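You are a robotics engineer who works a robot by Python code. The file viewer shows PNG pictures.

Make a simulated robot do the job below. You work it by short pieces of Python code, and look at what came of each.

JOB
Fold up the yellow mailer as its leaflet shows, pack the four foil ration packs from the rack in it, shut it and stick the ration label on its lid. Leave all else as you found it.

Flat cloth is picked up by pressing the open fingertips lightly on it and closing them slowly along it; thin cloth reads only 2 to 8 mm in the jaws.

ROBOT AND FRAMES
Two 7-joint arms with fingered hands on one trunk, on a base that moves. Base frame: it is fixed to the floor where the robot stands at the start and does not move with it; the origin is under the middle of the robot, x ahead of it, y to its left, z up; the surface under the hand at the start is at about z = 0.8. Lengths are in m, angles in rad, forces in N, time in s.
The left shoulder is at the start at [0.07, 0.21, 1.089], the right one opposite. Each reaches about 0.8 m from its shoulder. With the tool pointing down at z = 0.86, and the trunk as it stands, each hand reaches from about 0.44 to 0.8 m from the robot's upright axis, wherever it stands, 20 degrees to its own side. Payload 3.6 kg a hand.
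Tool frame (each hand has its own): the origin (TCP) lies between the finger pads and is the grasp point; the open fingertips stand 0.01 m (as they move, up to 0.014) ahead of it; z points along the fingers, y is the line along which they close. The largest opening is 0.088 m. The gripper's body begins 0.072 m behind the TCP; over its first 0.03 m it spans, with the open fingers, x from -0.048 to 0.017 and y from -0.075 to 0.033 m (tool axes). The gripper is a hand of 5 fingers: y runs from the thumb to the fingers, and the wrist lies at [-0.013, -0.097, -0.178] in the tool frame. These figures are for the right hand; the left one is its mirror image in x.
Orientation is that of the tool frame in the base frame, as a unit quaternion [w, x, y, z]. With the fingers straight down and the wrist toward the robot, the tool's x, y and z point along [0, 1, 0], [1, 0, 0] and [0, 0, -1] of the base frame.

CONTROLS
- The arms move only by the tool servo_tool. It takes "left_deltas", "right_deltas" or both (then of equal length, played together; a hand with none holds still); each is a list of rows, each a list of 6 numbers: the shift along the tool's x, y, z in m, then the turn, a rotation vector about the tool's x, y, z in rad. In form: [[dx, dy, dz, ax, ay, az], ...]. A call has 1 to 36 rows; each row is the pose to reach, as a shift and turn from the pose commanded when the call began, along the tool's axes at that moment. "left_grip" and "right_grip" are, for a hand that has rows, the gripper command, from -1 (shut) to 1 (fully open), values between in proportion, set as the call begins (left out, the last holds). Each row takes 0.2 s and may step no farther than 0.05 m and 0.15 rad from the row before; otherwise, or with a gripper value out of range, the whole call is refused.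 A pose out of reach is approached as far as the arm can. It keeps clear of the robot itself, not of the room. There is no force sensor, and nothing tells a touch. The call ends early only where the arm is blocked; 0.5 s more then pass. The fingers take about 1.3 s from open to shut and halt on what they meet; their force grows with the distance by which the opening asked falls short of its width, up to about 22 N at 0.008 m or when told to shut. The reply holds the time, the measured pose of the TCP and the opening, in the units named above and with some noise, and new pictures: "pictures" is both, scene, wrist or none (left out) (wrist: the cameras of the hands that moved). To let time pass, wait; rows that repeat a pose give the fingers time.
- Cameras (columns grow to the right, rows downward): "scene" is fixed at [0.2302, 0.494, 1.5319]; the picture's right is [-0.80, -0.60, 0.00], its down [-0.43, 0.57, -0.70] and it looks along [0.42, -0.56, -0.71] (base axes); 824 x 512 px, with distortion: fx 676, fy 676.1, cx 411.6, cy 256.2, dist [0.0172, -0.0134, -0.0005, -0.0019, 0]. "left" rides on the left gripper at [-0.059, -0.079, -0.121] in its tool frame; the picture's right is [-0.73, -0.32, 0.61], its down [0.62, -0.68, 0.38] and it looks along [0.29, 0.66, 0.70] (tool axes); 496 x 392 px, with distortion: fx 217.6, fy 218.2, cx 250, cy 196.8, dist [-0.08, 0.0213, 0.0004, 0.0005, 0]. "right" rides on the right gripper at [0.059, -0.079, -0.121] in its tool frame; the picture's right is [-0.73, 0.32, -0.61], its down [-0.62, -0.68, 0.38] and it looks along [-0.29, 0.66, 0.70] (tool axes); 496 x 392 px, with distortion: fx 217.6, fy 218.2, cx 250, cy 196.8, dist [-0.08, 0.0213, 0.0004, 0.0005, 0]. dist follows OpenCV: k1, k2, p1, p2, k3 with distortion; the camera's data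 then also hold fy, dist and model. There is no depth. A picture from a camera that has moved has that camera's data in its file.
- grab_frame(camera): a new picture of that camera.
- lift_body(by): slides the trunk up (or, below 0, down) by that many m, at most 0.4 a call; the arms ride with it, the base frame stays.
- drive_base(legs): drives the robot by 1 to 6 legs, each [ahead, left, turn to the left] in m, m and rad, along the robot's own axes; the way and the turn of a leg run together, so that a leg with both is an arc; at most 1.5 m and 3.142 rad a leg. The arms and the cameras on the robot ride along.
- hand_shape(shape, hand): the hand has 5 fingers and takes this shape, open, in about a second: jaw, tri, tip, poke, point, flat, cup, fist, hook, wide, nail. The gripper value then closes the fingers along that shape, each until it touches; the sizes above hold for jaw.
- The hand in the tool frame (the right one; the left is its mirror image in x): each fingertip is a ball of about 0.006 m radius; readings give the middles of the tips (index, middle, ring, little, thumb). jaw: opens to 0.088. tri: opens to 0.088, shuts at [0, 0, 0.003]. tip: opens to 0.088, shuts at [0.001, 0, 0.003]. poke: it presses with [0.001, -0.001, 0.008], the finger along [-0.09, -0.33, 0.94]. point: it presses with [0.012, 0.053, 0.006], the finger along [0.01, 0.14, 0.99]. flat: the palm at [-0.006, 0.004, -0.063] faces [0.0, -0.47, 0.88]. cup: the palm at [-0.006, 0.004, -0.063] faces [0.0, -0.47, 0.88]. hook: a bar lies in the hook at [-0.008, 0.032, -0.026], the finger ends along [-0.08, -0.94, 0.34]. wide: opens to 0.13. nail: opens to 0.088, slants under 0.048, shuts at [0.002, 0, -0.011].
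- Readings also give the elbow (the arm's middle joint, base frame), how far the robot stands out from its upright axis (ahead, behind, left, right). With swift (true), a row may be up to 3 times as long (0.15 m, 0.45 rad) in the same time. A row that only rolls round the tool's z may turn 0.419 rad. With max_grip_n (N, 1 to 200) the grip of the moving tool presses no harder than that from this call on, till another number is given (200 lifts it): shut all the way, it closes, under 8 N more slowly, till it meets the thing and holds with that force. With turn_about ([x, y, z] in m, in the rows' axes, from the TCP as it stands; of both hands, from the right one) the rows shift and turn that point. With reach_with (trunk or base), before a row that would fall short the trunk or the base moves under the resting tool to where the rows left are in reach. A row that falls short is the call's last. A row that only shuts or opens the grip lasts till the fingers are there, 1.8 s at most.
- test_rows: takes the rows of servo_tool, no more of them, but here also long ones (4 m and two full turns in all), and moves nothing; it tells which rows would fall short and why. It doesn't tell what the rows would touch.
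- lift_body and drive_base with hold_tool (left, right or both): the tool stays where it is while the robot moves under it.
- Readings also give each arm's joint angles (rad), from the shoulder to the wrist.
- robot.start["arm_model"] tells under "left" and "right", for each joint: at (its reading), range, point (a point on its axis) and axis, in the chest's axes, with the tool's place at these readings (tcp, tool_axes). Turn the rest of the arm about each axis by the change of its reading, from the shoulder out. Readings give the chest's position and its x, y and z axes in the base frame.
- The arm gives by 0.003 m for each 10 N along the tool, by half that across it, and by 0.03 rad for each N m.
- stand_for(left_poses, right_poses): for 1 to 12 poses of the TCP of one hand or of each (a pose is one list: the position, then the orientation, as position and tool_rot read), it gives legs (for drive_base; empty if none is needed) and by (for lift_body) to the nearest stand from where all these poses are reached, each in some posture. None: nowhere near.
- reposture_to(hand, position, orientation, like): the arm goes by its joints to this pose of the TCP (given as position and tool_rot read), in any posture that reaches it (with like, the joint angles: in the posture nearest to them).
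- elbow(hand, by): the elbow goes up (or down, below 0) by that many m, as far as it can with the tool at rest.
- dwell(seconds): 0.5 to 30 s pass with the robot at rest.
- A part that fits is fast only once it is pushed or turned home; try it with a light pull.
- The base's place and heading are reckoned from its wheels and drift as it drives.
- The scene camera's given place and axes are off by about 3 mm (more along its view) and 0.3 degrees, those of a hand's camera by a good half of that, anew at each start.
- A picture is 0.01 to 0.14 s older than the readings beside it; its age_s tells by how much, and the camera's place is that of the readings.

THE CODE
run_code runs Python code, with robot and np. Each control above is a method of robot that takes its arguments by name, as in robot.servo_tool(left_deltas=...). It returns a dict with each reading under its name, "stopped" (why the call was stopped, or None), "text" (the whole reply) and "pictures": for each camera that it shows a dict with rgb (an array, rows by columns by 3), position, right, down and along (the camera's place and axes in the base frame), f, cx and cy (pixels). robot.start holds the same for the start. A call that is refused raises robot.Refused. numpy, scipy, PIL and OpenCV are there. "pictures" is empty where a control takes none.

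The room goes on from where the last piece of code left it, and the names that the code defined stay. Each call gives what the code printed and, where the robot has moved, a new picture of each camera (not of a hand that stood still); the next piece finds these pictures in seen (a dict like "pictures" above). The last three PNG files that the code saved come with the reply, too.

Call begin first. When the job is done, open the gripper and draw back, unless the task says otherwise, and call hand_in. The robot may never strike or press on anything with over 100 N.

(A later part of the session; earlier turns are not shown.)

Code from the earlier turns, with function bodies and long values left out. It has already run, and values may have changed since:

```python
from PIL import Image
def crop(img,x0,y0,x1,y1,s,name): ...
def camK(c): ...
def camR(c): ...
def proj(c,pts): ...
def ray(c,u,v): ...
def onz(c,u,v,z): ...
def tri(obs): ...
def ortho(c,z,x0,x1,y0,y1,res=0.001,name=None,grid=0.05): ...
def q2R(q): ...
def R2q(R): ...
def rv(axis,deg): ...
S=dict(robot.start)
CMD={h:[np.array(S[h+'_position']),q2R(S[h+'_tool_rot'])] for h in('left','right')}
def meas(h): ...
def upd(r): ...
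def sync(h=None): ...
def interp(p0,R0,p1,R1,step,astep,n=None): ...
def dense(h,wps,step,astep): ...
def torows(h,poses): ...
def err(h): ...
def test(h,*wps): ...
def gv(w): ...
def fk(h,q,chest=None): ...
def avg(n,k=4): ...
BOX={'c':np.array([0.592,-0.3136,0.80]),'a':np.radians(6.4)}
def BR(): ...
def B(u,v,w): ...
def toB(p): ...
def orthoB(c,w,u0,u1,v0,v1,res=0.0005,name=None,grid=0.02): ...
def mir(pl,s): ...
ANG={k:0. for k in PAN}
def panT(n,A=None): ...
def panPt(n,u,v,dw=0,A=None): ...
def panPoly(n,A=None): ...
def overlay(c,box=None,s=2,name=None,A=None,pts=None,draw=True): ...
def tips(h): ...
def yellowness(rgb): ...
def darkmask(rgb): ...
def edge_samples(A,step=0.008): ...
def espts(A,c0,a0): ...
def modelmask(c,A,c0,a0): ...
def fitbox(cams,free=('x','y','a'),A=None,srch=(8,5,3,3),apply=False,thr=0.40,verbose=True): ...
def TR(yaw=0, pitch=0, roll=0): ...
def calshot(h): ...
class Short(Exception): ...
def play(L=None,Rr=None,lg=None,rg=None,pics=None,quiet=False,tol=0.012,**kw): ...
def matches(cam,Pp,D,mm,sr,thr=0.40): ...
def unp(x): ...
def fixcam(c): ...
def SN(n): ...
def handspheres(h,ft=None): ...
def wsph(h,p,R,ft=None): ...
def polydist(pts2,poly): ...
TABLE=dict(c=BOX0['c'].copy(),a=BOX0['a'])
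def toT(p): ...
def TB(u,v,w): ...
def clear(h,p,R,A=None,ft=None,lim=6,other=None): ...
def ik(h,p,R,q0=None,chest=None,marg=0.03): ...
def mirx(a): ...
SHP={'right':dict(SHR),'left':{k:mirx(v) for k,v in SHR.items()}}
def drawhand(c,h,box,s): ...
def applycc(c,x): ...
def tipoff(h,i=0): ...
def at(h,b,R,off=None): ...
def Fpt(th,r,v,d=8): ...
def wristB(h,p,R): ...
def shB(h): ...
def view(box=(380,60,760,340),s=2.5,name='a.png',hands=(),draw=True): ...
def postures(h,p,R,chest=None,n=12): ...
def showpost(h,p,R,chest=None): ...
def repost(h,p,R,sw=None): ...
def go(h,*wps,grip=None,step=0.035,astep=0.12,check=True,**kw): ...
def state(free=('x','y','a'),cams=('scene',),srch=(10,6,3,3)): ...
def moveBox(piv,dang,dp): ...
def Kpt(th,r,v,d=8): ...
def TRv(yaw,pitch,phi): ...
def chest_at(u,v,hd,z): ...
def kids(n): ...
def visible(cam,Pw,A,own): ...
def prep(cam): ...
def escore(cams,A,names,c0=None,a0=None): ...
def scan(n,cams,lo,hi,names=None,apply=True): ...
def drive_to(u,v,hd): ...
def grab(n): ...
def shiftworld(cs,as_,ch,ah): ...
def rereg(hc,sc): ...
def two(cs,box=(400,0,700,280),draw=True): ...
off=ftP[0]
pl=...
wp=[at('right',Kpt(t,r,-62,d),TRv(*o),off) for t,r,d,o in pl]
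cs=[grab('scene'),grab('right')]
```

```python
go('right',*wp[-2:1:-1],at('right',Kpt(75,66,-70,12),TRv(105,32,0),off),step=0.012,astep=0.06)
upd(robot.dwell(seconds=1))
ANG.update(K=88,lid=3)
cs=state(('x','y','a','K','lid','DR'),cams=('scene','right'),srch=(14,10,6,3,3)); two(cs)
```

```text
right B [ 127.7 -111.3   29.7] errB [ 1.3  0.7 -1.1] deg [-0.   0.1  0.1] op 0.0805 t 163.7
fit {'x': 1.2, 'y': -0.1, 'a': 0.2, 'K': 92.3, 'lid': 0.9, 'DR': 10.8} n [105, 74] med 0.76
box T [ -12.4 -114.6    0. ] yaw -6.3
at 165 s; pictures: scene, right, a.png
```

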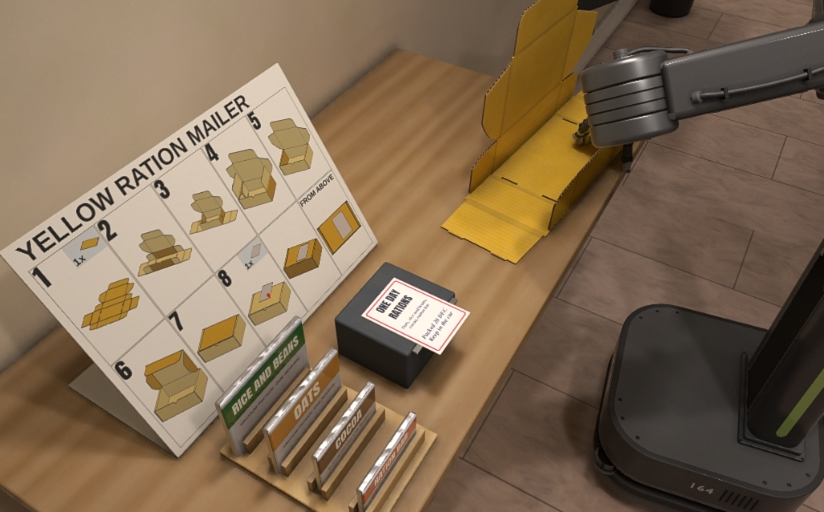

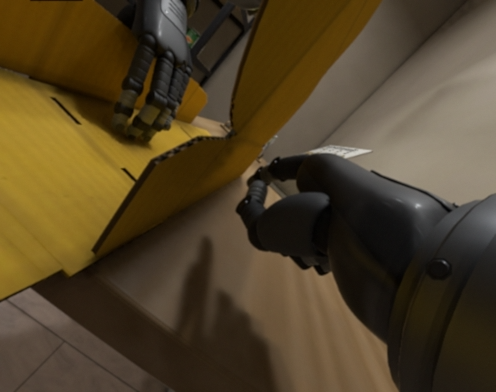

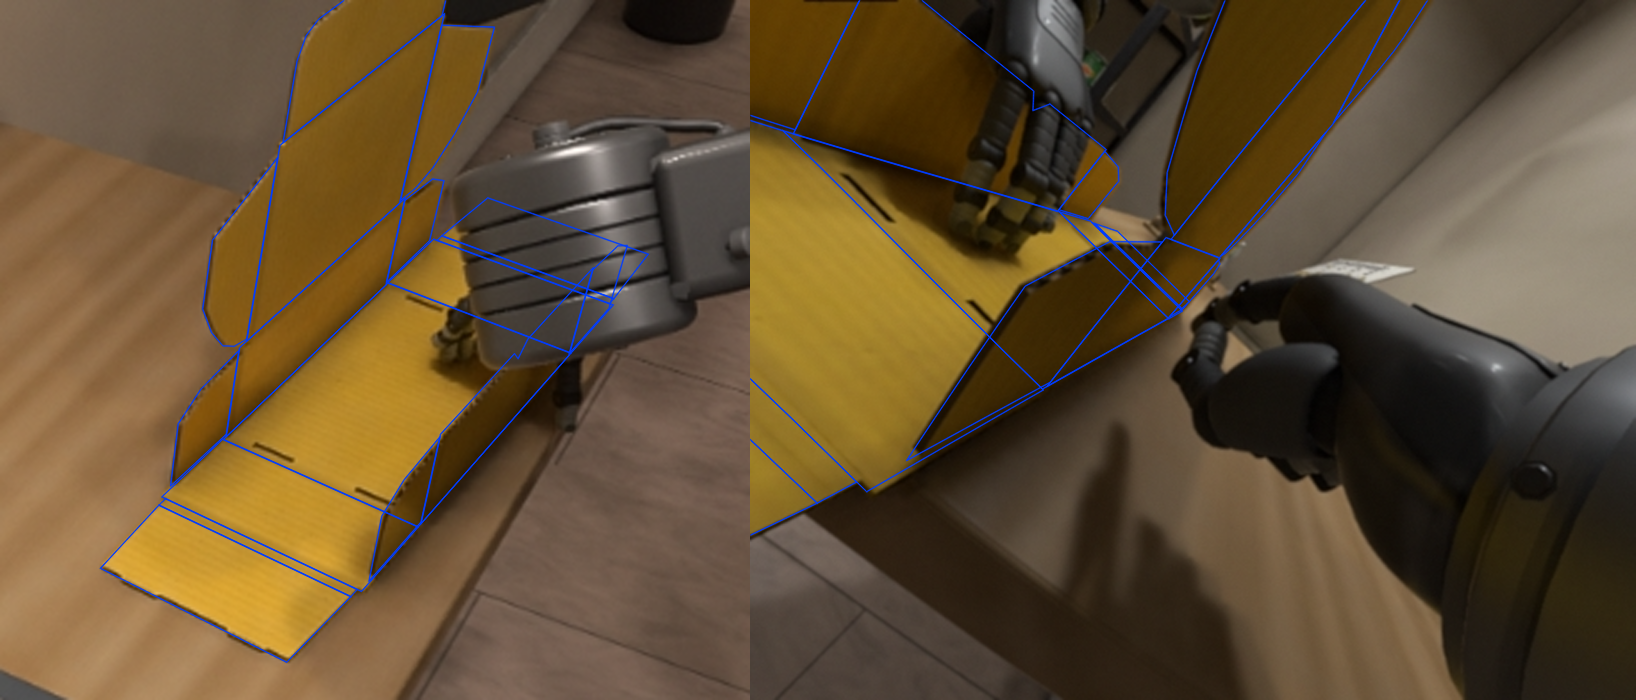

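```python
def Ept(n,phi,r,h,d=8):
    s=1 if n[-1]=='L' else -1; wall=n[1]
    u=(74.5+h) if wall=='K' else (-74-h)
    return panPt(n,u,s*(113+r),-d,dict(ANG,**{n:phi}))*1e3
pl=[(0,56,20,(105,36,0)),(0,56,8,(105,36,0)),(25,56,8,(102,36,0)),(50,56,8,(95,36,0)),(75,56,8,(85,33,0)),(100,56,8,(72,28,0)),(120,56,8,(60,25,0)),(136,56,8,(52,22,0))]
wp=[at('right',Ept('eKR',t,r,36,d),TRv(*o),off) for t,r,d,o in pl]
for w,x_ in zip(wp,pl): print(x_[0],np.round(Ept('eKR',x_[0],x_[1],36)),clear('right',*w,A=dict(ANG,eKR=x_[0]),lim=10))
print(test('right',*wp)[:200])
```

```text
0 [  81. -169.   38.] {}
0 [  81. -169.   38.] {'eKR/f0': 3, 'eKR/tip0': 2}
25 [  57. -167.   37.] {'eKR/f0': 5, 'eKR/tip0': 3}
50 [  35. -155.   36.] {'eKR/f0': 6, 'eKR/tip0': 3, 'PR/f1': 10, 'IR/f1': 9, 'IR/f2': 8}
75 [  21. -135.   35.] {'eKR/f0': 7, 'eKR/tip0': 3}
100 [  17. -111.   35.] {'eKR/f0': 6, 'eKR/tip0': 4}
120 [ 21. -92.  35.] {'eKR/f0': 6, 'eKR/tip0': 4}
136 [ 28. -78.  36.] {'eKR/f0': 6, 'eKR/tip0': 4}
every row is in reach
right fingertips at the last pose, as now bent (base frame): [[0.625, -0.521, 0.832], [0.596, -0.589, 0.855], [0.604, -0.6, 0.858], [0.611, -0.607, 0.862], [0.601, -0.544, 0.844]
at 165 s; pictures: scene
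```

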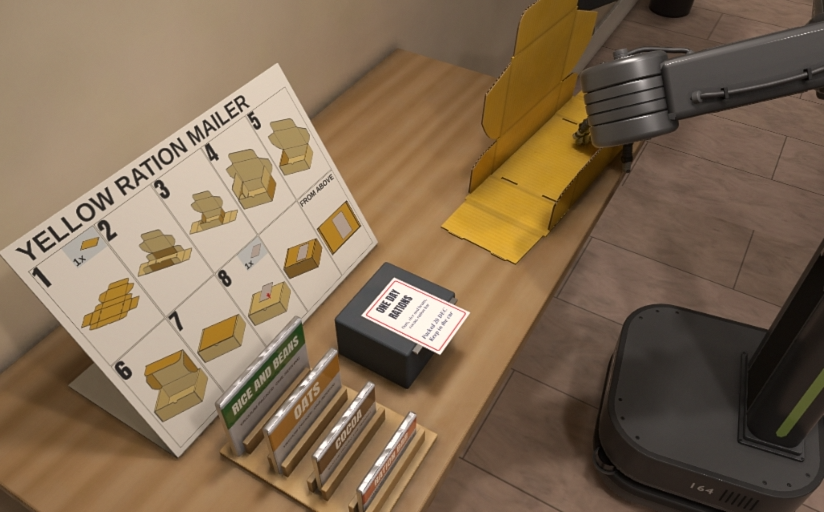

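```python
wp[-1]=at('right',Ept('eKR',130,56,36,8),TRv(55,23,0),off)
go('right',at('right',(112,-150,50),TRv(103,36,0),off),wp[0],step=0.02)
go('right',*wp[1:],step=0.009,astep=0.06)
ANG['eKR']=128; r1=grab('right'); l1=grab('left')
go('right',wp[-2],wp[-3],at('right',Ept('eKR',80,60,38,18),TRv(75,30,0),off),step=0.015)
upd(robot.dwell(seconds=0.6))
im1=overlay(r1,s=1.6); ANG['eKR']=90; r2=grab('right')
Image.fromarray(np.hstack([im1,overlay(r2,s=1.6)])).save('a.png')
```

```text
right B [ 116.6 -208.2    3.2] errB [ 1.   0.6 -0.6] deg [ 0.1  0.3 -0.1] op 0.0805 t 166.6
right B [   5.7 -130.7   11.3] errB [ 0.3  0.8 -0.5] deg [-0.1  0.1 -0.1] op 0.0001 t 171.8
right B [  17.2 -190.1    7.4] errB [ 1.3  0.  -0.1] deg [-0.3  0.   0. ] op 0.0807 t 173.4
at 174 s; pictures: scene, right, a.png
```

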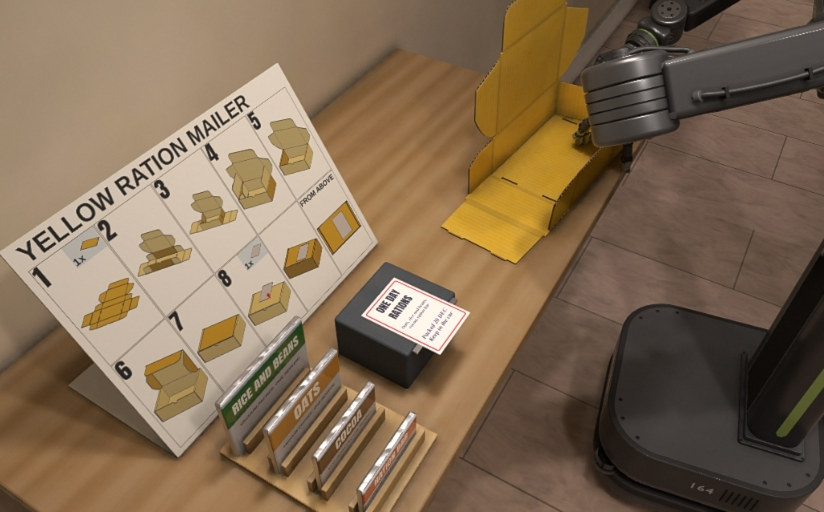

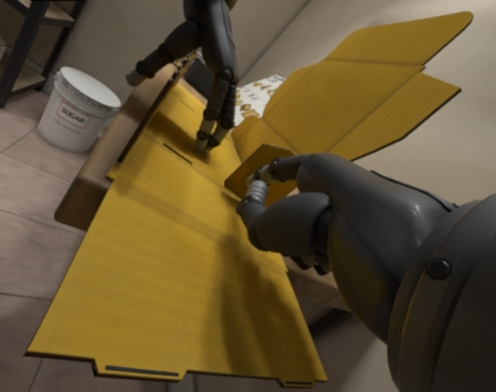

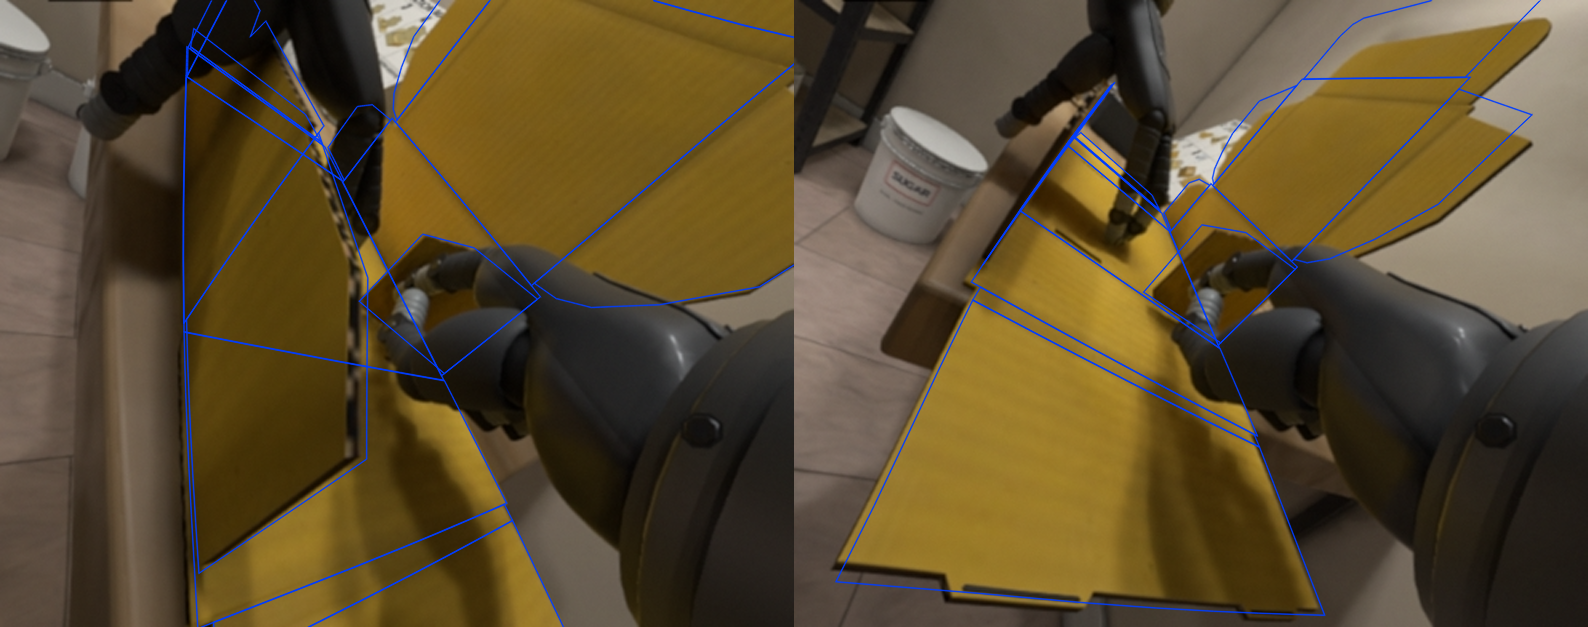

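```python
ANG['K']=87
cs=[avg('scene',2),avg('right',2)]; fitbox(cs,('K','lid','DR','T'),apply=True); scan('eKR',cs,70,110)
upd(robot.dwell(seconds=10))
cs=[avg('scene',2),avg('right',2)]; fitbox(cs,('K','lid','DR','T'),apply=True); scan('eKR',cs,70,110); two(cs)
```

```text
fit {'K': 87.5, 'lid': -0.0, 'DR': 9.2, 'T': -2.0} n [100, 104] med 0.76
scan eKR [(np.float64(85.0), 2.37), (np.float64(100.0), 1.86), (np.float64(105.0), 1.84)]
fit {'K': 87.6, 'lid': -0.3, 'DR': 9.3, 'T': -1.8} n [99, 100] med 0.78
scan eKR [(np.float64(85.0), 2.4), (np.float64(99.0), 1.89), (np.float64(104.0), 1.88)]
at 184 s; pictures: scene, a.png
```

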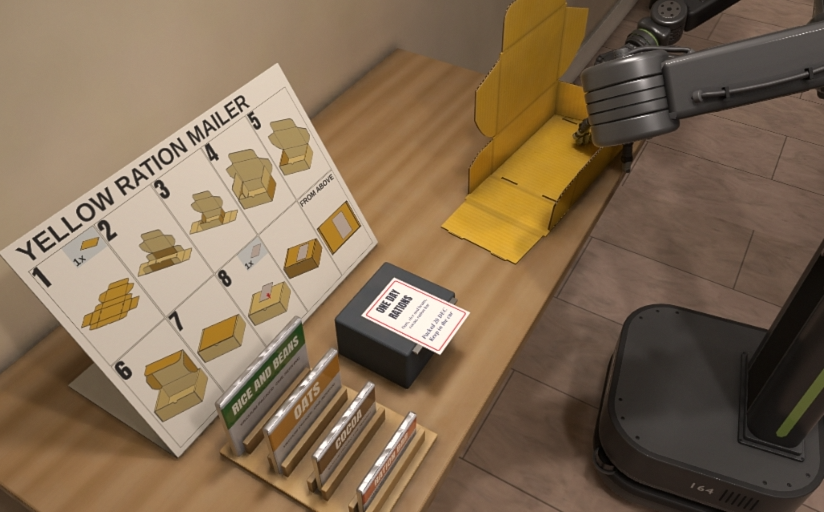

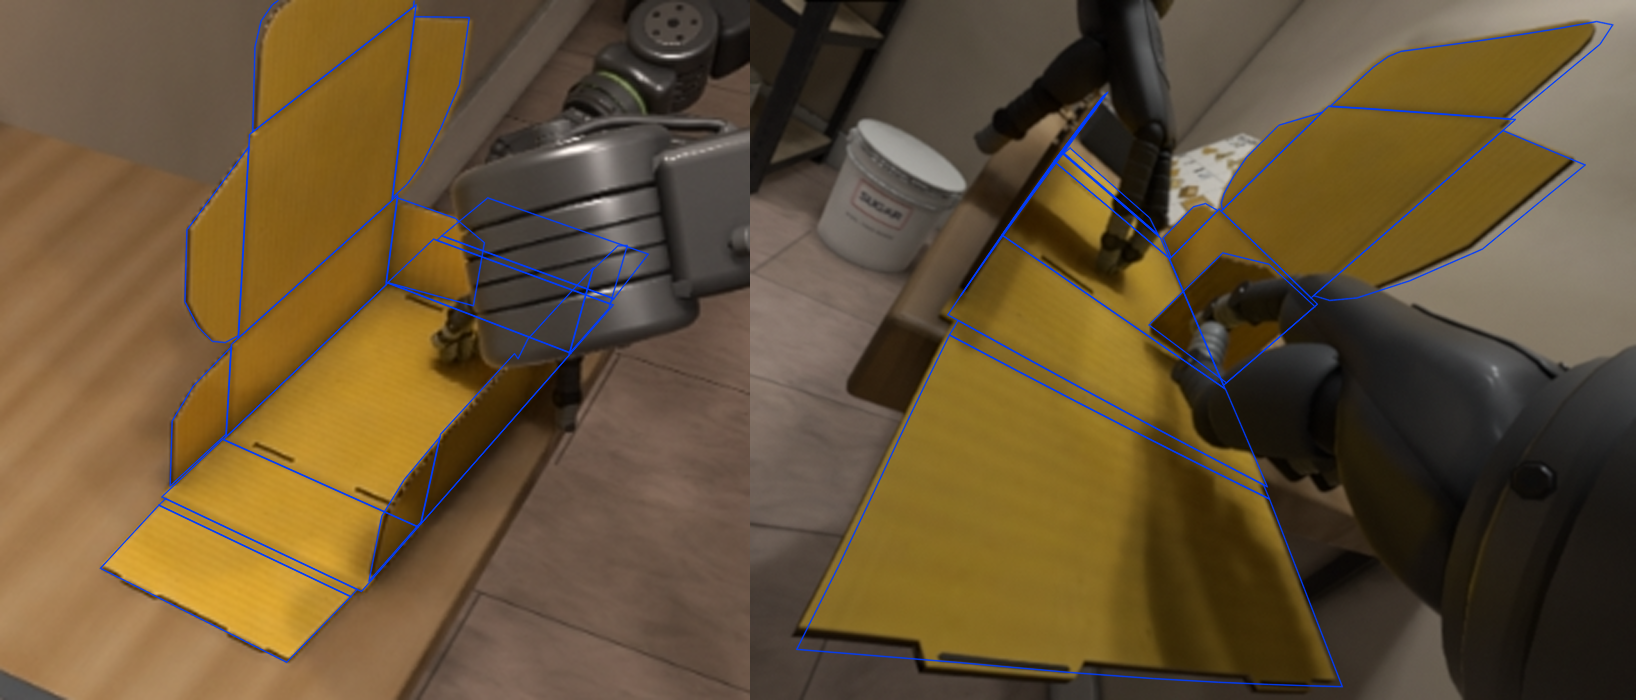

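```python
go('right',at('right',(0,-200,50),TRv(60,32,0),off),at('right',(-40,-235,70),TRv(40,32,0),off),step=0.025)
p,R=CMD['left']; Rh=TR(-20,-2,0)
go('left',(p+[0,0,0.018],R),(B(-0.062,-0.005,0.024),Rh),(B(-0.062,-0.005,0.007),Rh),step=0.012)
print(np.round(toB(tips('left'))*1e3))
pl=[(0,56,22,(15,30,0)),(0,56,8,(15,30,0)),(25,56,8,(20,30,0)),(50,56,8,(30,30,0)),(75,56,8,(45,30,0)),(100,56,8,(62,30,0)),(118,56,8,(74,30,0)),(132,56,8,(84,30,0))]
wp=[at('right',Ept('eFR',t,r,36,d),TRv(*o),off) for t,r,d,o in pl]
for w,x_ in zip(wp,pl): print(x_[0],np.round(Ept('eFR',x_[0],x_[1],36)),clear('right',*w,A=dict(ANG,eFR=x_[0]),lim=10))
pre=[at('right',(-70,-225,70),TRv(25,30,0),off),at('right',(-100,-210,55),TRv(15,30,0),off)]
print([clear('right',*w) for w in pre]); print(test('right',*pre,*wp)[:300])
```

```text
right B [ -68.4 -272.6   37.6] errB [-0.2  1.3 -1.1] deg [-0.3 -0.1  0.1] op 0.0807 t 185.7
left B [-61.   -6.6  12.8] errB [ 1.  -1.6  5.8] deg [-0.4 -0.7 -0.1] op 0.0859 t 187.8
[[ -17.  -28.   10.]
 [ -10.  -15.   10.]
 [  -5.   -1.   10.]
 [  -5.   11.   28.]
 [-108.   10.   13.]]
0 [ -82. -169.   38.] {}
0 [ -82. -169.   38.] {'eFR/f0': 6, 'eFR/tip0': 3}
25 [ -58. -167.   38.] {'eFR/f0': 6, 'eFR/tip0': 2}
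50 [ -36. -155.   38.] {'eFR/f0': 5, 'eFR/tip0': 2}
75 [ -22. -135.   38.] {'eFR/f0': 5, 'eFR/tip0': 2}
100 [ -17. -111.   38.] {'eFR/f0': 4, 'eFR/tip0': 1}
118 [-21. -94.  38.] {'eFR/f0': 4, 'eFR/tip0': 1}
132 [-27. -81.  38.] {'eFR/f0': 3, 'eFR/tip0': 1, 'eKR/f1': 10, 'eKR/f2': 0, 'eKR/f3': 9}
[{}, {}]
every row is in reach
right fingertips at the last pose, as now bent (base frame): [[0.57, -0.524, 0.833], [0.582, -0.6, 0.846], [0.595, -0.605, 0.849], [0.605, -0.608, 0.852], [0.564, -0.558, 0.84]]
at 188 s; pictures: scene, right, left
```

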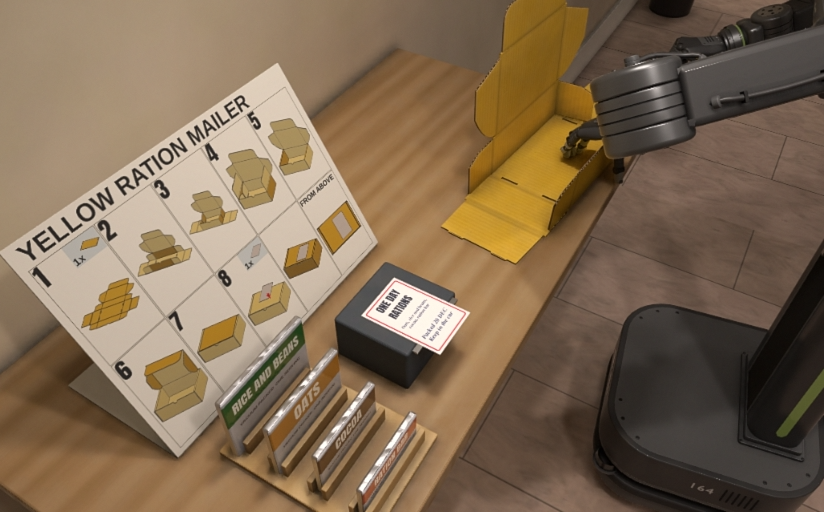

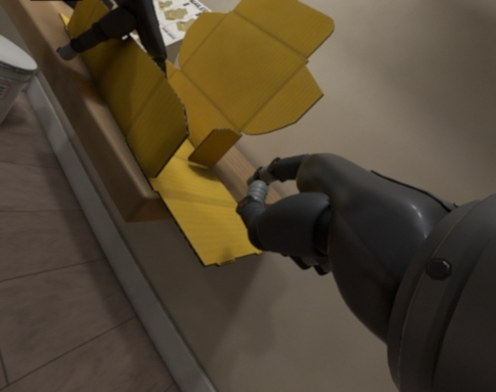

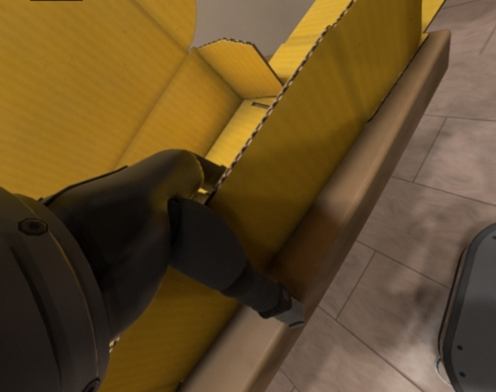

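```python
wp[-2]=at('right',Ept('eFR',118,56,36),TRv(68,30,0),off); wp[-1]=at('right',Ept('eFR',132,56,36),TRv(74,30,0),off)
print(clear('right',*wp[-1],A=dict(ANG,eFR=132),lim=10))
go('right',*pre,wp[0],step=0.02)
go('right',*wp[1:],step=0.009,astep=0.06)
ANG['eFR']=130; r1=grab('right')
go('right',wp[-2],wp[-3],at('right',Ept('eFR',85,60,38,25),TRv(55,30,0),off),at('right',(-20,-200,90),TRv(60,20,0),off),step=0.015)
upd(robot.dwell(seconds=0.6))
im1=overlay(r1,s=1.6); ANG['eFR']=90; r2=grab('right'); l2=grab('left'); scan('eFR',[r2,l2],65,110); scan('eKR',[r2,l2],65,110)
Image.fromarray(np.hstack([im1,overlay(r2,s=1.6)])).save('a.png')
```

```text
{'eFR/f0': 2, 'eFR/tip0': 1, 'eKR/f2': 8}
right B [-139.8 -191.     8.5] errB [-0.8  1.5  0.7] deg [-0.3 -0.2  0.2] op 0.0807 t 190.1
right B [ -27.9 -129.     8.6] errB [1.1 1.5 0.8] deg [ 0.1 -0.2 -0.1] op 0.0807 t 195.3
right B [ -34.2 -250.7   68.9] errB [ 1.8  0.1 -0.1] deg [0.1 0.  0. ] op 0.0 t 198.1
scan eFR [(np.float64(87.0), 3.92), (np.float64(66.0), 1.98), (np.float64(110.0), 1.74)]
scan eKR [(np.float64(84.0), 3.43), (np.float64(101.0), 1.92), (np.float64(110.0), 1.7)]
at 199 s; pictures: scene, right, a.png
```

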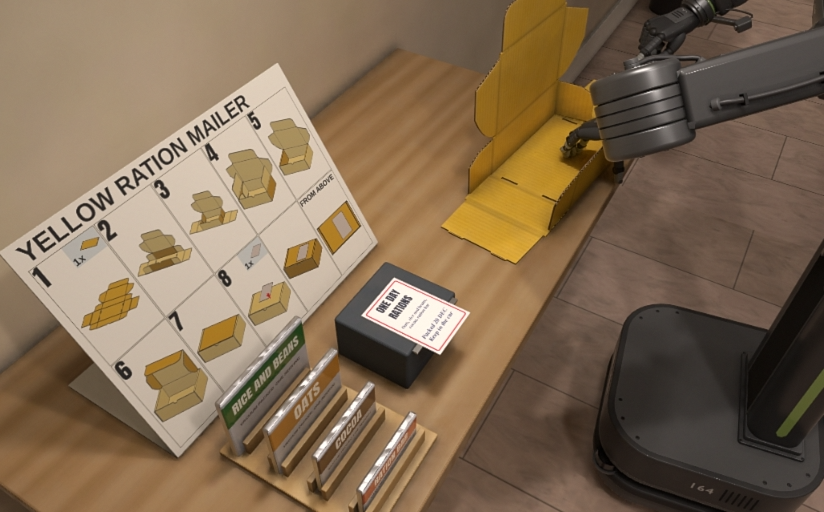

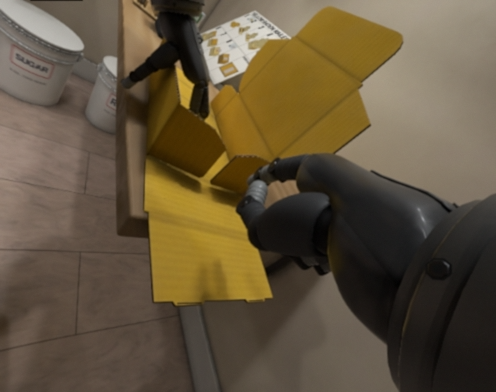

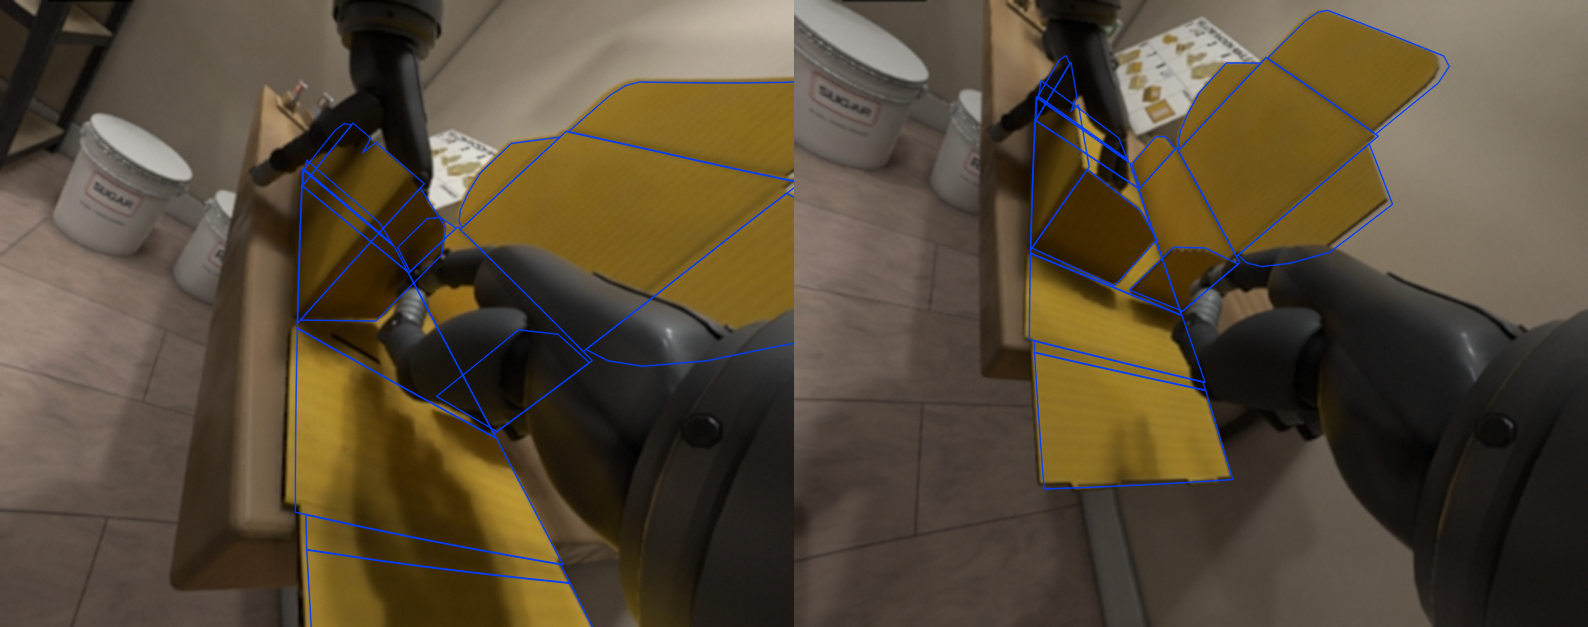

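```python
go('right',at('right',(20,-260,150),TRv(55,15,0),off))
go('left',(B(-0.064,-0.005,0.03),None),(B(-0.074,0.0,0.045),TR(0,0,0)),step=0.015)
go('left',(None,None),grip=-1)
def carry(h,u,v,yaw,lift=0.003,step=0.01):
    p,R=CMD[h]; c0=BOX['c'].copy(); c1=TB(u,v,0); c1[2]=c0[2]; da=np.degrees(TABLE['a']-BOX['a'])+yaw; wps=[(p+[0,0,lift],R)]
    for t in np.linspace(0,1,7)[1:]:
        Rz=rv([0,0,1],da*t); wps.append((Rz@(p-c0)+c0+(c1-c0)*t+[0,0,lift],Rz@R))
    wps.append((wps[-1][0]-[0,0,lift],wps[-1][1]))
    go(h,*wps,step=step,astep=0.04); BOX['c']=c1; BOX['a']+=np.radians(da)
carry('left',-0.005,-0.11,19)
go('left',(None,None),grip=gv(0.06))
p,R=CMD['left']; go('left',(p+[0,0,0.075],R))
cs=state(cams=('scene','right','left'),srch=(14,10,6,3,3)); two(cs)
```

```text
right B [  -1.2 -310.8  132.3] errB [ 0.1 -0.2 -1.3] deg [ 0. -0.  0.] op 0.0 t 199.7
left B [-72.5  -0.2  45.6] errB [ 1.5 -0.2  0.6] deg [-0.1  0.1  0. ] op 0.0863 t 201.2
left B [-72.4  -0.2  45.4] errB [ 1.6 -0.2  0.4] deg [-0.  -0.  -0.1] op 0.0 t 205.0
left B [-58.3 -26.6  46.5] errB [ 1.7 -0.3  1.5] deg [-0.   0.2  0.1] op 0.0 t 208.2
left B [-72.9  -1.4  46. ] errB [ 1.1 -1.4  1. ] deg [-0.   0.2  0.2] op 0.0605 t 209.9
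left B [-75.    0.2 121.3] errB [-1.   0.2  1.3] deg [-0.   0.2  0.2] op 0.0613 t 211.0
fit {'x': -6.7, 'y': 9.0, 'a': 5.3} n [181, 85, 110] med 0.61
box T [ -10.6 -100.3    0. ] yaw 24.3
at 211 s; pictures: scene, right, left, a.png
```

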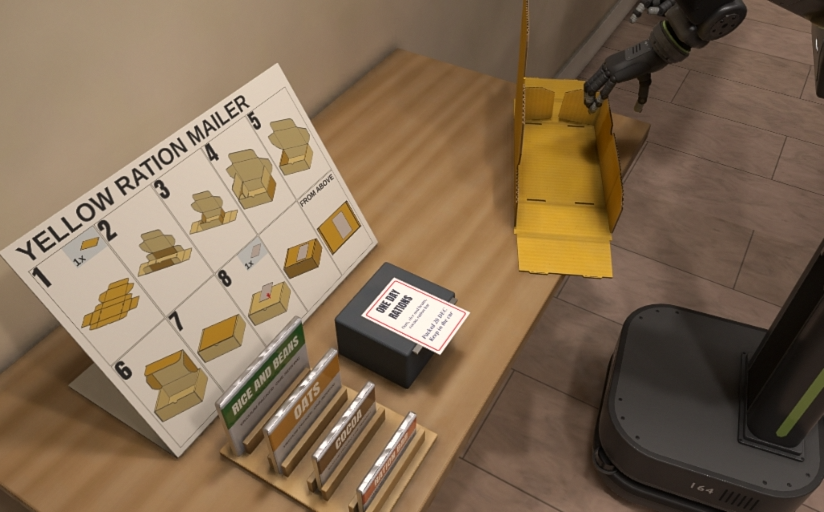

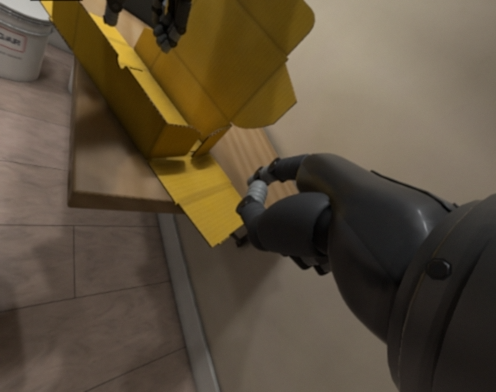

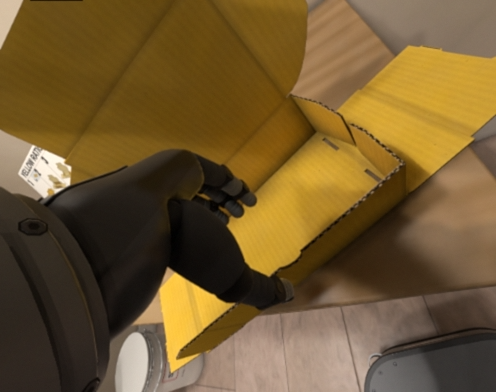

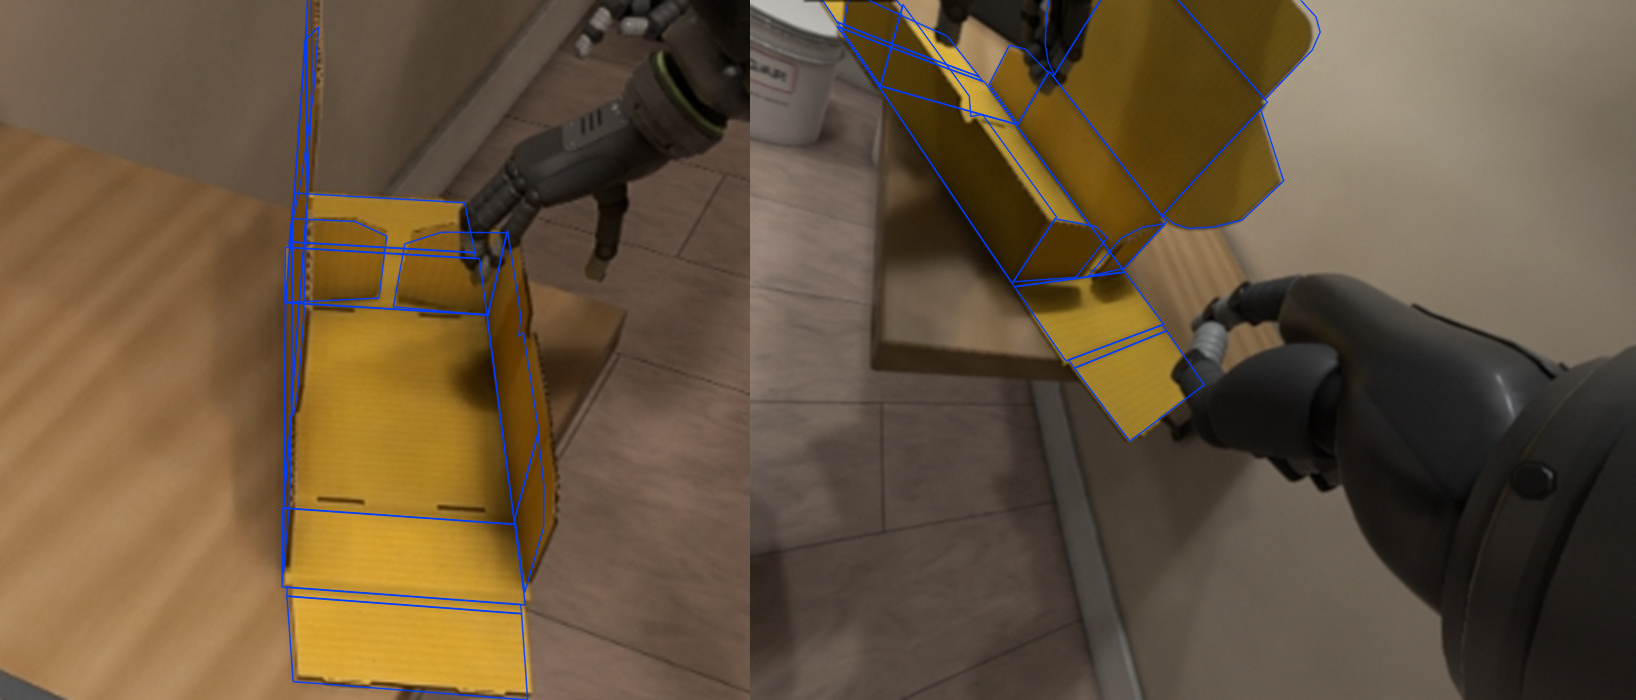

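```python
ANG['F']=85; fitbox(cs,('x','y','a','F','K','lid'),apply=True,srch=(5,3,3)); scan('F',cs,75,100,kids('F'))
print(toB(S['chest position']))
ftL=SHP['left']['point']; offL=ftL[0]
holdR=(B(-0.062,0.0,0.006),TR(20,-2,0))
showpost('right',*holdR)
pl=[(0,56,20,(-100,33,0)),(0,56,8,(-100,33,0)),(25,56,8,(-100,33,0)),(50,56,8,(-95,33,0)),(75,56,8,(-85,33,0)),(100,56,8,(-72,28,0)),(120,56,8,(-62,25,0)),(133,56,8,(-56,23,0))]
wp=[at('left',Ept('eKL',t,r,36,d),TRv(*o),offL) for t,r,d,o in pl]
for w,x_ in zip(wp,pl): print(x_[0],np.round(Ept('eKL',x_[0],x_[1],36)),clear('left',*w,A=dict(ANG,eKL=x_[0]),lim=10,ft=ftL,other=holdR))
showpost('left',*wp[0]); showpost('left',*wp[-1]); showpost('left',*at('left',Ept('eFL',0,56,36,22),TRv(-15,30,0),offL))
```

```text
fit {'x': -0.1, 'y': -0.1, 'a': -0.1, 'F': 83.5, 'K': 86.7, 'lid': 1.1} n [194, 84, 110] med 0.54
scan F [(np.float64(85.0), 26.18), (np.float64(100.0), 15.17)]
[-0.43    0.0576  0.3868]
right [(20, -0.01, 6), (40, 0.03, 6), (60, 0.11, 6), (80, 0.22, 6), (100, 0.34, 6), (120, 0.22, 3), (140, 0.02, 3)]
0 [ 85. 169.  37.] {'disp/wrist': -27}
0 [ 85. 169.  37.] {'eKL/f0': 0, 'eKL/tip0': 0, 'disp/wrist': -23}
25 [ 60. 167.  38.] {'eKL/f0': 2, 'eKL/tip0': 0, 'disp/wrist': -7}
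50 [ 39. 155.  40.] {'eKL/f0': 3, 'eKL/tip0': 0}
75 [ 25. 135.  40.] {'eKL/f0': 4, 'eKL/tip0': 0}
100 [ 20. 111.  41.] {'eKL/f0': 4, 'eKL/tip0': 0}
120 [24. 92. 40.] {'eKL/f0': 3, 'eKL/tip0': 0}
133 [30. 81. 40.] {'eKL/f0': 3, 'eKL/tip0': 0}
left [(20, -0.42, 6), (40, -0.27, 6), (60, -0.13, 6), (80, -0.02, 6), (100, 0.05, 6), (120, 0.08, 6), (140, 0.06, 6)]
left [(20, 0.34, 6), (40, 0.41, 4), (60, 0.41, 4), (80, 0.41, 4), (100, 0.41, 4), (120, 0.27, 3), (140, -0.22, 3)]
left [(20, -0.22, 2), (40, 0.06, 1), (60, 0.03, 1), (80, 0.04, 1), (100, 0.12, 1), (120, 0.13, 4), (140, 0.13, 4)]
at 211 s; pictures: none, as the robot has not moved
```

```python
pl=[(0,58,22,(-93,12,0)),(0,58,8,(-93,12,0)),(25,58,8,(-92,14,0)),(50,57,8,(-88,18,0)),(75,56,8,(-82,22,0)),(100,56,8,(-72,24,0)),(120,56,8,(-62,24,0)),(134,56,8,(-56,23,0))]
wp=[at('left',Ept('eKL',t,r,36,d),TRv(*o),offL) for t,r,d,o in pl]
for w,x_ in zip(wp,pl): print(x_[0],clear('left',*w,A=dict(ANG,eKL=x_[0]),lim=15,ft=ftL,other=holdR),np.round(toT(w[0]+w[1]@[0.0126,-0.097,-0.178])*1e3))
showpost('left',*wp[0])
go('left',(B(-0.06,0.10,0.14),TR(-30,5,0)),(B(-0.02,0.24,0.13),TR(-65,12,0)))
upd(robot.hand_shape(shape='point',hand='left'))
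go('right',(B(-0.06,-0.16,0.15),TR(35,5,0)))
upd(robot.hand_shape(shape='jaw',hand='right'))
go('right',(B(-0.062,0,0.12),holdR[1]),grip=1)
go('right',(B(-0.062,0,0.02),holdR[1]),step=0.02); go('right',holdR,step=0.005)
print(np.round(toB(tips('right'))*1e3))
```

```text
0 {'eKL/f0': 13, 'eKL/tip0': 14} [-36. 278. 177.]
0 {'eKL/f0': -1, 'eKL/tip0': 0, 'eKL/tip4': 13} [-49. 273. 177.]
25 {'eKL/f0': 1, 'eKL/tip0': 0} [-76. 264. 172.]
50 {'eKL/f0': 2, 'eKL/tip0': 0} [-107.  247.  160.]
75 {'eKL/f0': 3, 'eKL/tip0': 0} [-134.  222.  146.]
100 {'eKL/f0': 3, 'eKL/tip0': 0} [-162.  182.  139.]
120 {'eKL/f0': 3, 'eKL/tip0': 0} [-179.  142.  139.]
134 {'eKL/f0': 3, 'eKL/tip0': 0} [-181.  116.  142.]
left [(20, -0.36, 6), (40, -0.14, 6), (60, 0.08, 6), (80, 0.29, 6), (100, 0.47, 6), (120, 0.05, 5), (140, -0.43, 5)]
TEST left hand would fall short: row 1, 2 (row 1: joint 4 at its end (1 is at the shoulder); short by 0.069 m and 0.279 rad; another posture of the arm reaches the last pose; with reach_with the robot looks for a place from which the rows are in reach)
left fingertips at the last pose, as now bent (base frame): [[0.484, -0.255, 0.933
Traceback (most recent call last):
  File "code53", line 6, in <module>
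    go('left',(B(-0.06,0.10,0.14),TR(-30,5,0)),(B(-0.02,0.24,0.13),TR(-65,12,0)))
    ~~^^^^^^^^^^^^^^^^^^^^^^^^^^^^^^^^^^^^^^^^^^^^^^^^^^^^^^^^^^^^^^^^^^^^^^^^^^^
  File "code27", line 26, in go
    if not t.startswith('every row'): print('TEST',t[:330]); raise Short()
                                                             ^^^^^^^^^^^^^
Short
at 211 s; pictures: scene
```

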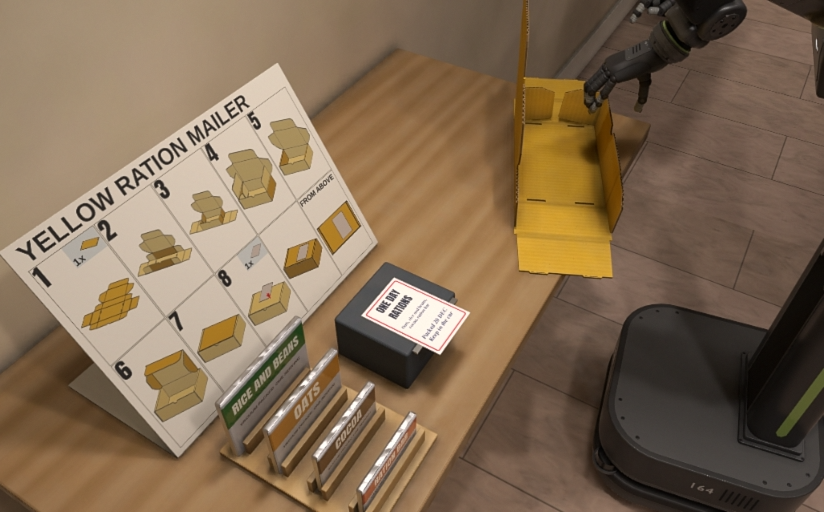

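```python
def pathclear(h,wps,lim=6,A=None,ft=None):
    out={}
    for p,R in dense(h,wps,0.02,0.15):
        for k,v in clear(h,p,R,A=A,lim=lim,ft=ft).items(): out[k]=min(out.get(k,99),v)
    return out
def sgo(h,*wps,lim=4,**kw):
    o=pathclear(h,wps,lim)
    if o: print('NOT CLEAR',h,o); raise Short()
    return go(h,*wps,**kw)
sgo('left',(B(-0.03,0.03,0.11),TR(-15,0,0)),(B(0.0,0.12,0.11),TR(-50,8,0)),(B(0.0,0.23,0.11),TR(-70,12,0)))
upd(robot.hand_shape(shape='point',hand='left'))
print(toB(meas('right')[0]))
sgo('right',(B(-0.06,-0.16,0.15),TR(35,5,0)))
upd(robot.hand_shape(shape='jaw',hand='right'))
sgo('right',(B(-0.062,0,0.12),holdR[1]),grip=1)
go('right',(B(-0.062,0,0.02),holdR[1]),step=0.02); go('right',holdR,step=0.005)
print(np.round(toB(tips('right'))*1e3))
```

```text
left B [  0.8 231.6 109.2] errB [ 0.8  1.6 -0.8] deg [0.  0.  0.1] op 0.0613 t 213.9
[-0.1651 -0.2799  0.1321]
TEST right hand would fall short: row 1 (row 1: joint 2, 5 at its end (1 is at the shoulder); short by 0.011 m and 0.017 rad; another posture of the arm reaches the last pose; with reach_with the robot looks for a place from which the rows are in reach)
right fingertips at the last pose, as now bent (base frame): [[0.639, -0.541, 0.9
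Traceback (most recent call last):
  File "code54", line 14, in <module>
    sgo('right',(B(-0.06,-0.16,0.15),TR(35,5,0)))
    ~~~^^^^^^^^^^^^^^^^^^^^^^^^^^^^^^^^^^^^^^^^^^
  File "code54", line 10, in sgo
    return go(h,*wps,**kw)
  File "code27", line 26, in go
    if not t.startswith('every row'): print('TEST',t[:330]); raise Short()
                                                             ^^^^^^^^^^^^^
Short
at 215 s; pictures: scene, left
```

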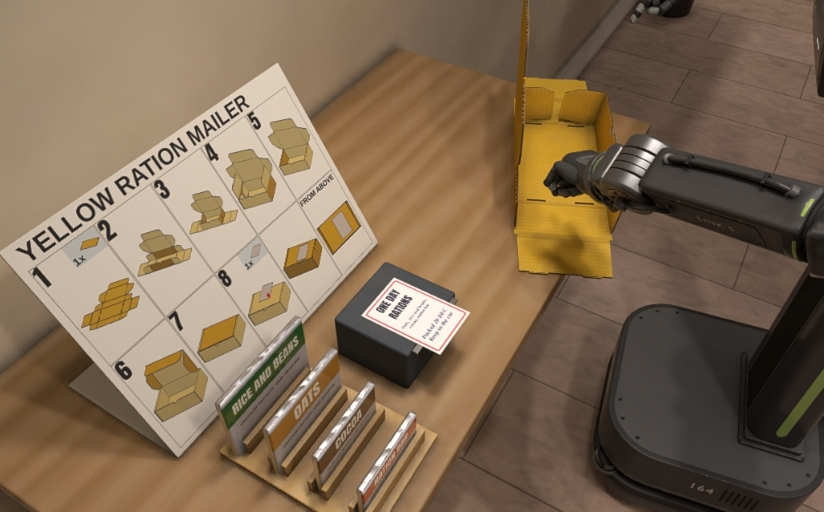

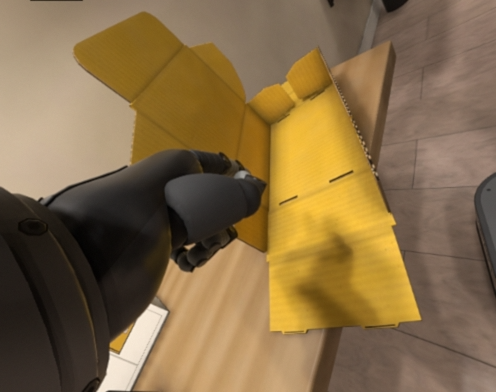

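```python
print(S['right_joint angles'],toB(S['right_elbow']))
showpost('right',B(-0.14,-0.27,0.15),TR(30,10,0))
repost('right',B(-0.14,-0.27,0.15),TR(30,10,0),100)
upd(robot.hand_shape(shape='jaw',hand='right'))
sgo('right',(B(-0.06,-0.12,0.13),TR(28,3,0)),(B(-0.062,0,0.115),holdR[1]),grip=1)
go('right',(B(-0.062,0,0.02),holdR[1]),step=0.02); go('right',holdR,step=0.005)
print(np.round(toB(tips('right'))*1e3))
```

```text
[0.127, 1.904, -0.836, 2.473, 2.686, 0.147, -1.367] [-0.4827 -0.4531  0.4711]
right [(20, -0.35, 6), (40, -0.05, 6), (60, 0.09, 4), (80, 0.09, 4), (100, -0.69, 1), (120, -2.09, 1), (140, -2.34, 1)]
repost right None 80 [-0.618, 1.234, 0.429, 2.431, 1.335, -0.826, -0.143] [ 0.4  0.9 -0.7]
right B [-62.    2.3 116.1] errB [-0.   2.3  1.1] deg [-0.2  0.1 -0. ] op 0.0872 t 221.9
right B [-63.1   0.2  21. ] errB [-1.1  0.2  1. ] deg [-0.2 -0.  -0. ] op 0.0872 t 223.8
right B [-61.9   0.5  12.4] errB [0.1 0.5 6.4] deg [ 0.8 -1.  -0. ] op 0.0852 t 225.0
[[ -18.   22.    9.]
 [ -12.    8.   10.]
 [  -7.   -4.   12.]
 [  -5.  -17.   28.]
 [-110.  -17.   12.]]
at 225 s; pictures: scene, right
```

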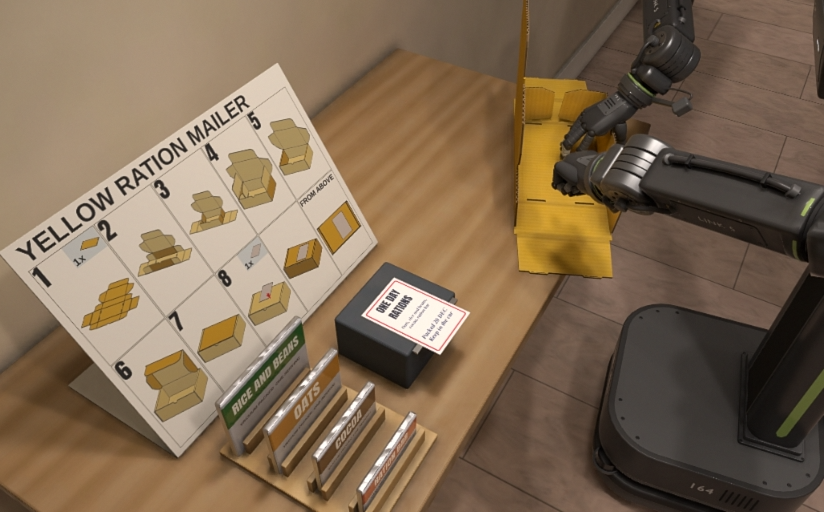

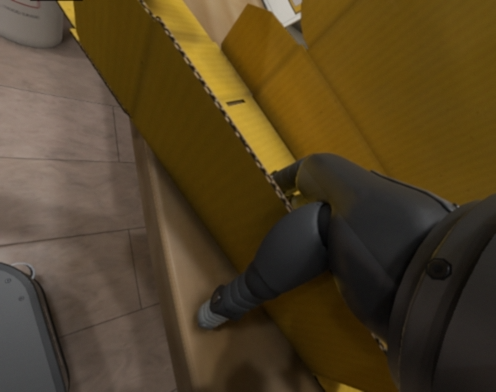

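```python
sgo('left',at('left',(60,215,75),TRv(-85,12,0),offL),at('left',(100,210,45),TRv(-93,12,0),offL),wp[0],step=0.02)
go('left',*wp[1:],step=0.009,astep=0.06)
ANG['eKL']=132; l1=grab('left')
go('left',wp[-2],wp[-3],at('left',Ept('eKL',80,60,38,20),TRv(-72,26,0),offL),at('left',(0,205,85),TRv(-60,25,0),offL),step=0.015)
upd(robot.dwell(seconds=0.6))
im1=overlay(l1,s=1.6); ANG['eKL']=88; l2=grab('left'); r2=grab('right'); scan('eKL',[r2,l2],65,110)
Image.fromarray(np.hstack([im1,overlay(l2,s=1.6)])).save('a.png')
```

```text
left B [113.1 224.   23.2] errB [ 0.1 -0.8  0.5] deg [-0.  -0.1  0.2] op 0.0 t 228.6
left B [ 13.  128.8  16.5] errB [1.  0.2 0.1] deg [-0.2 -0.1 -0.1] op 0.0 t 233.5
left B [-14.1 254.8  60.4] errB [0.8 0.7 0.8] deg [-0.  -0.1  0.1] op 0.0 t 236.5
scan eKL [(np.float64(88.0), 4.82), (np.float64(110.0), 2.81)]
at 237 s; pictures: scene, left, a.png
```

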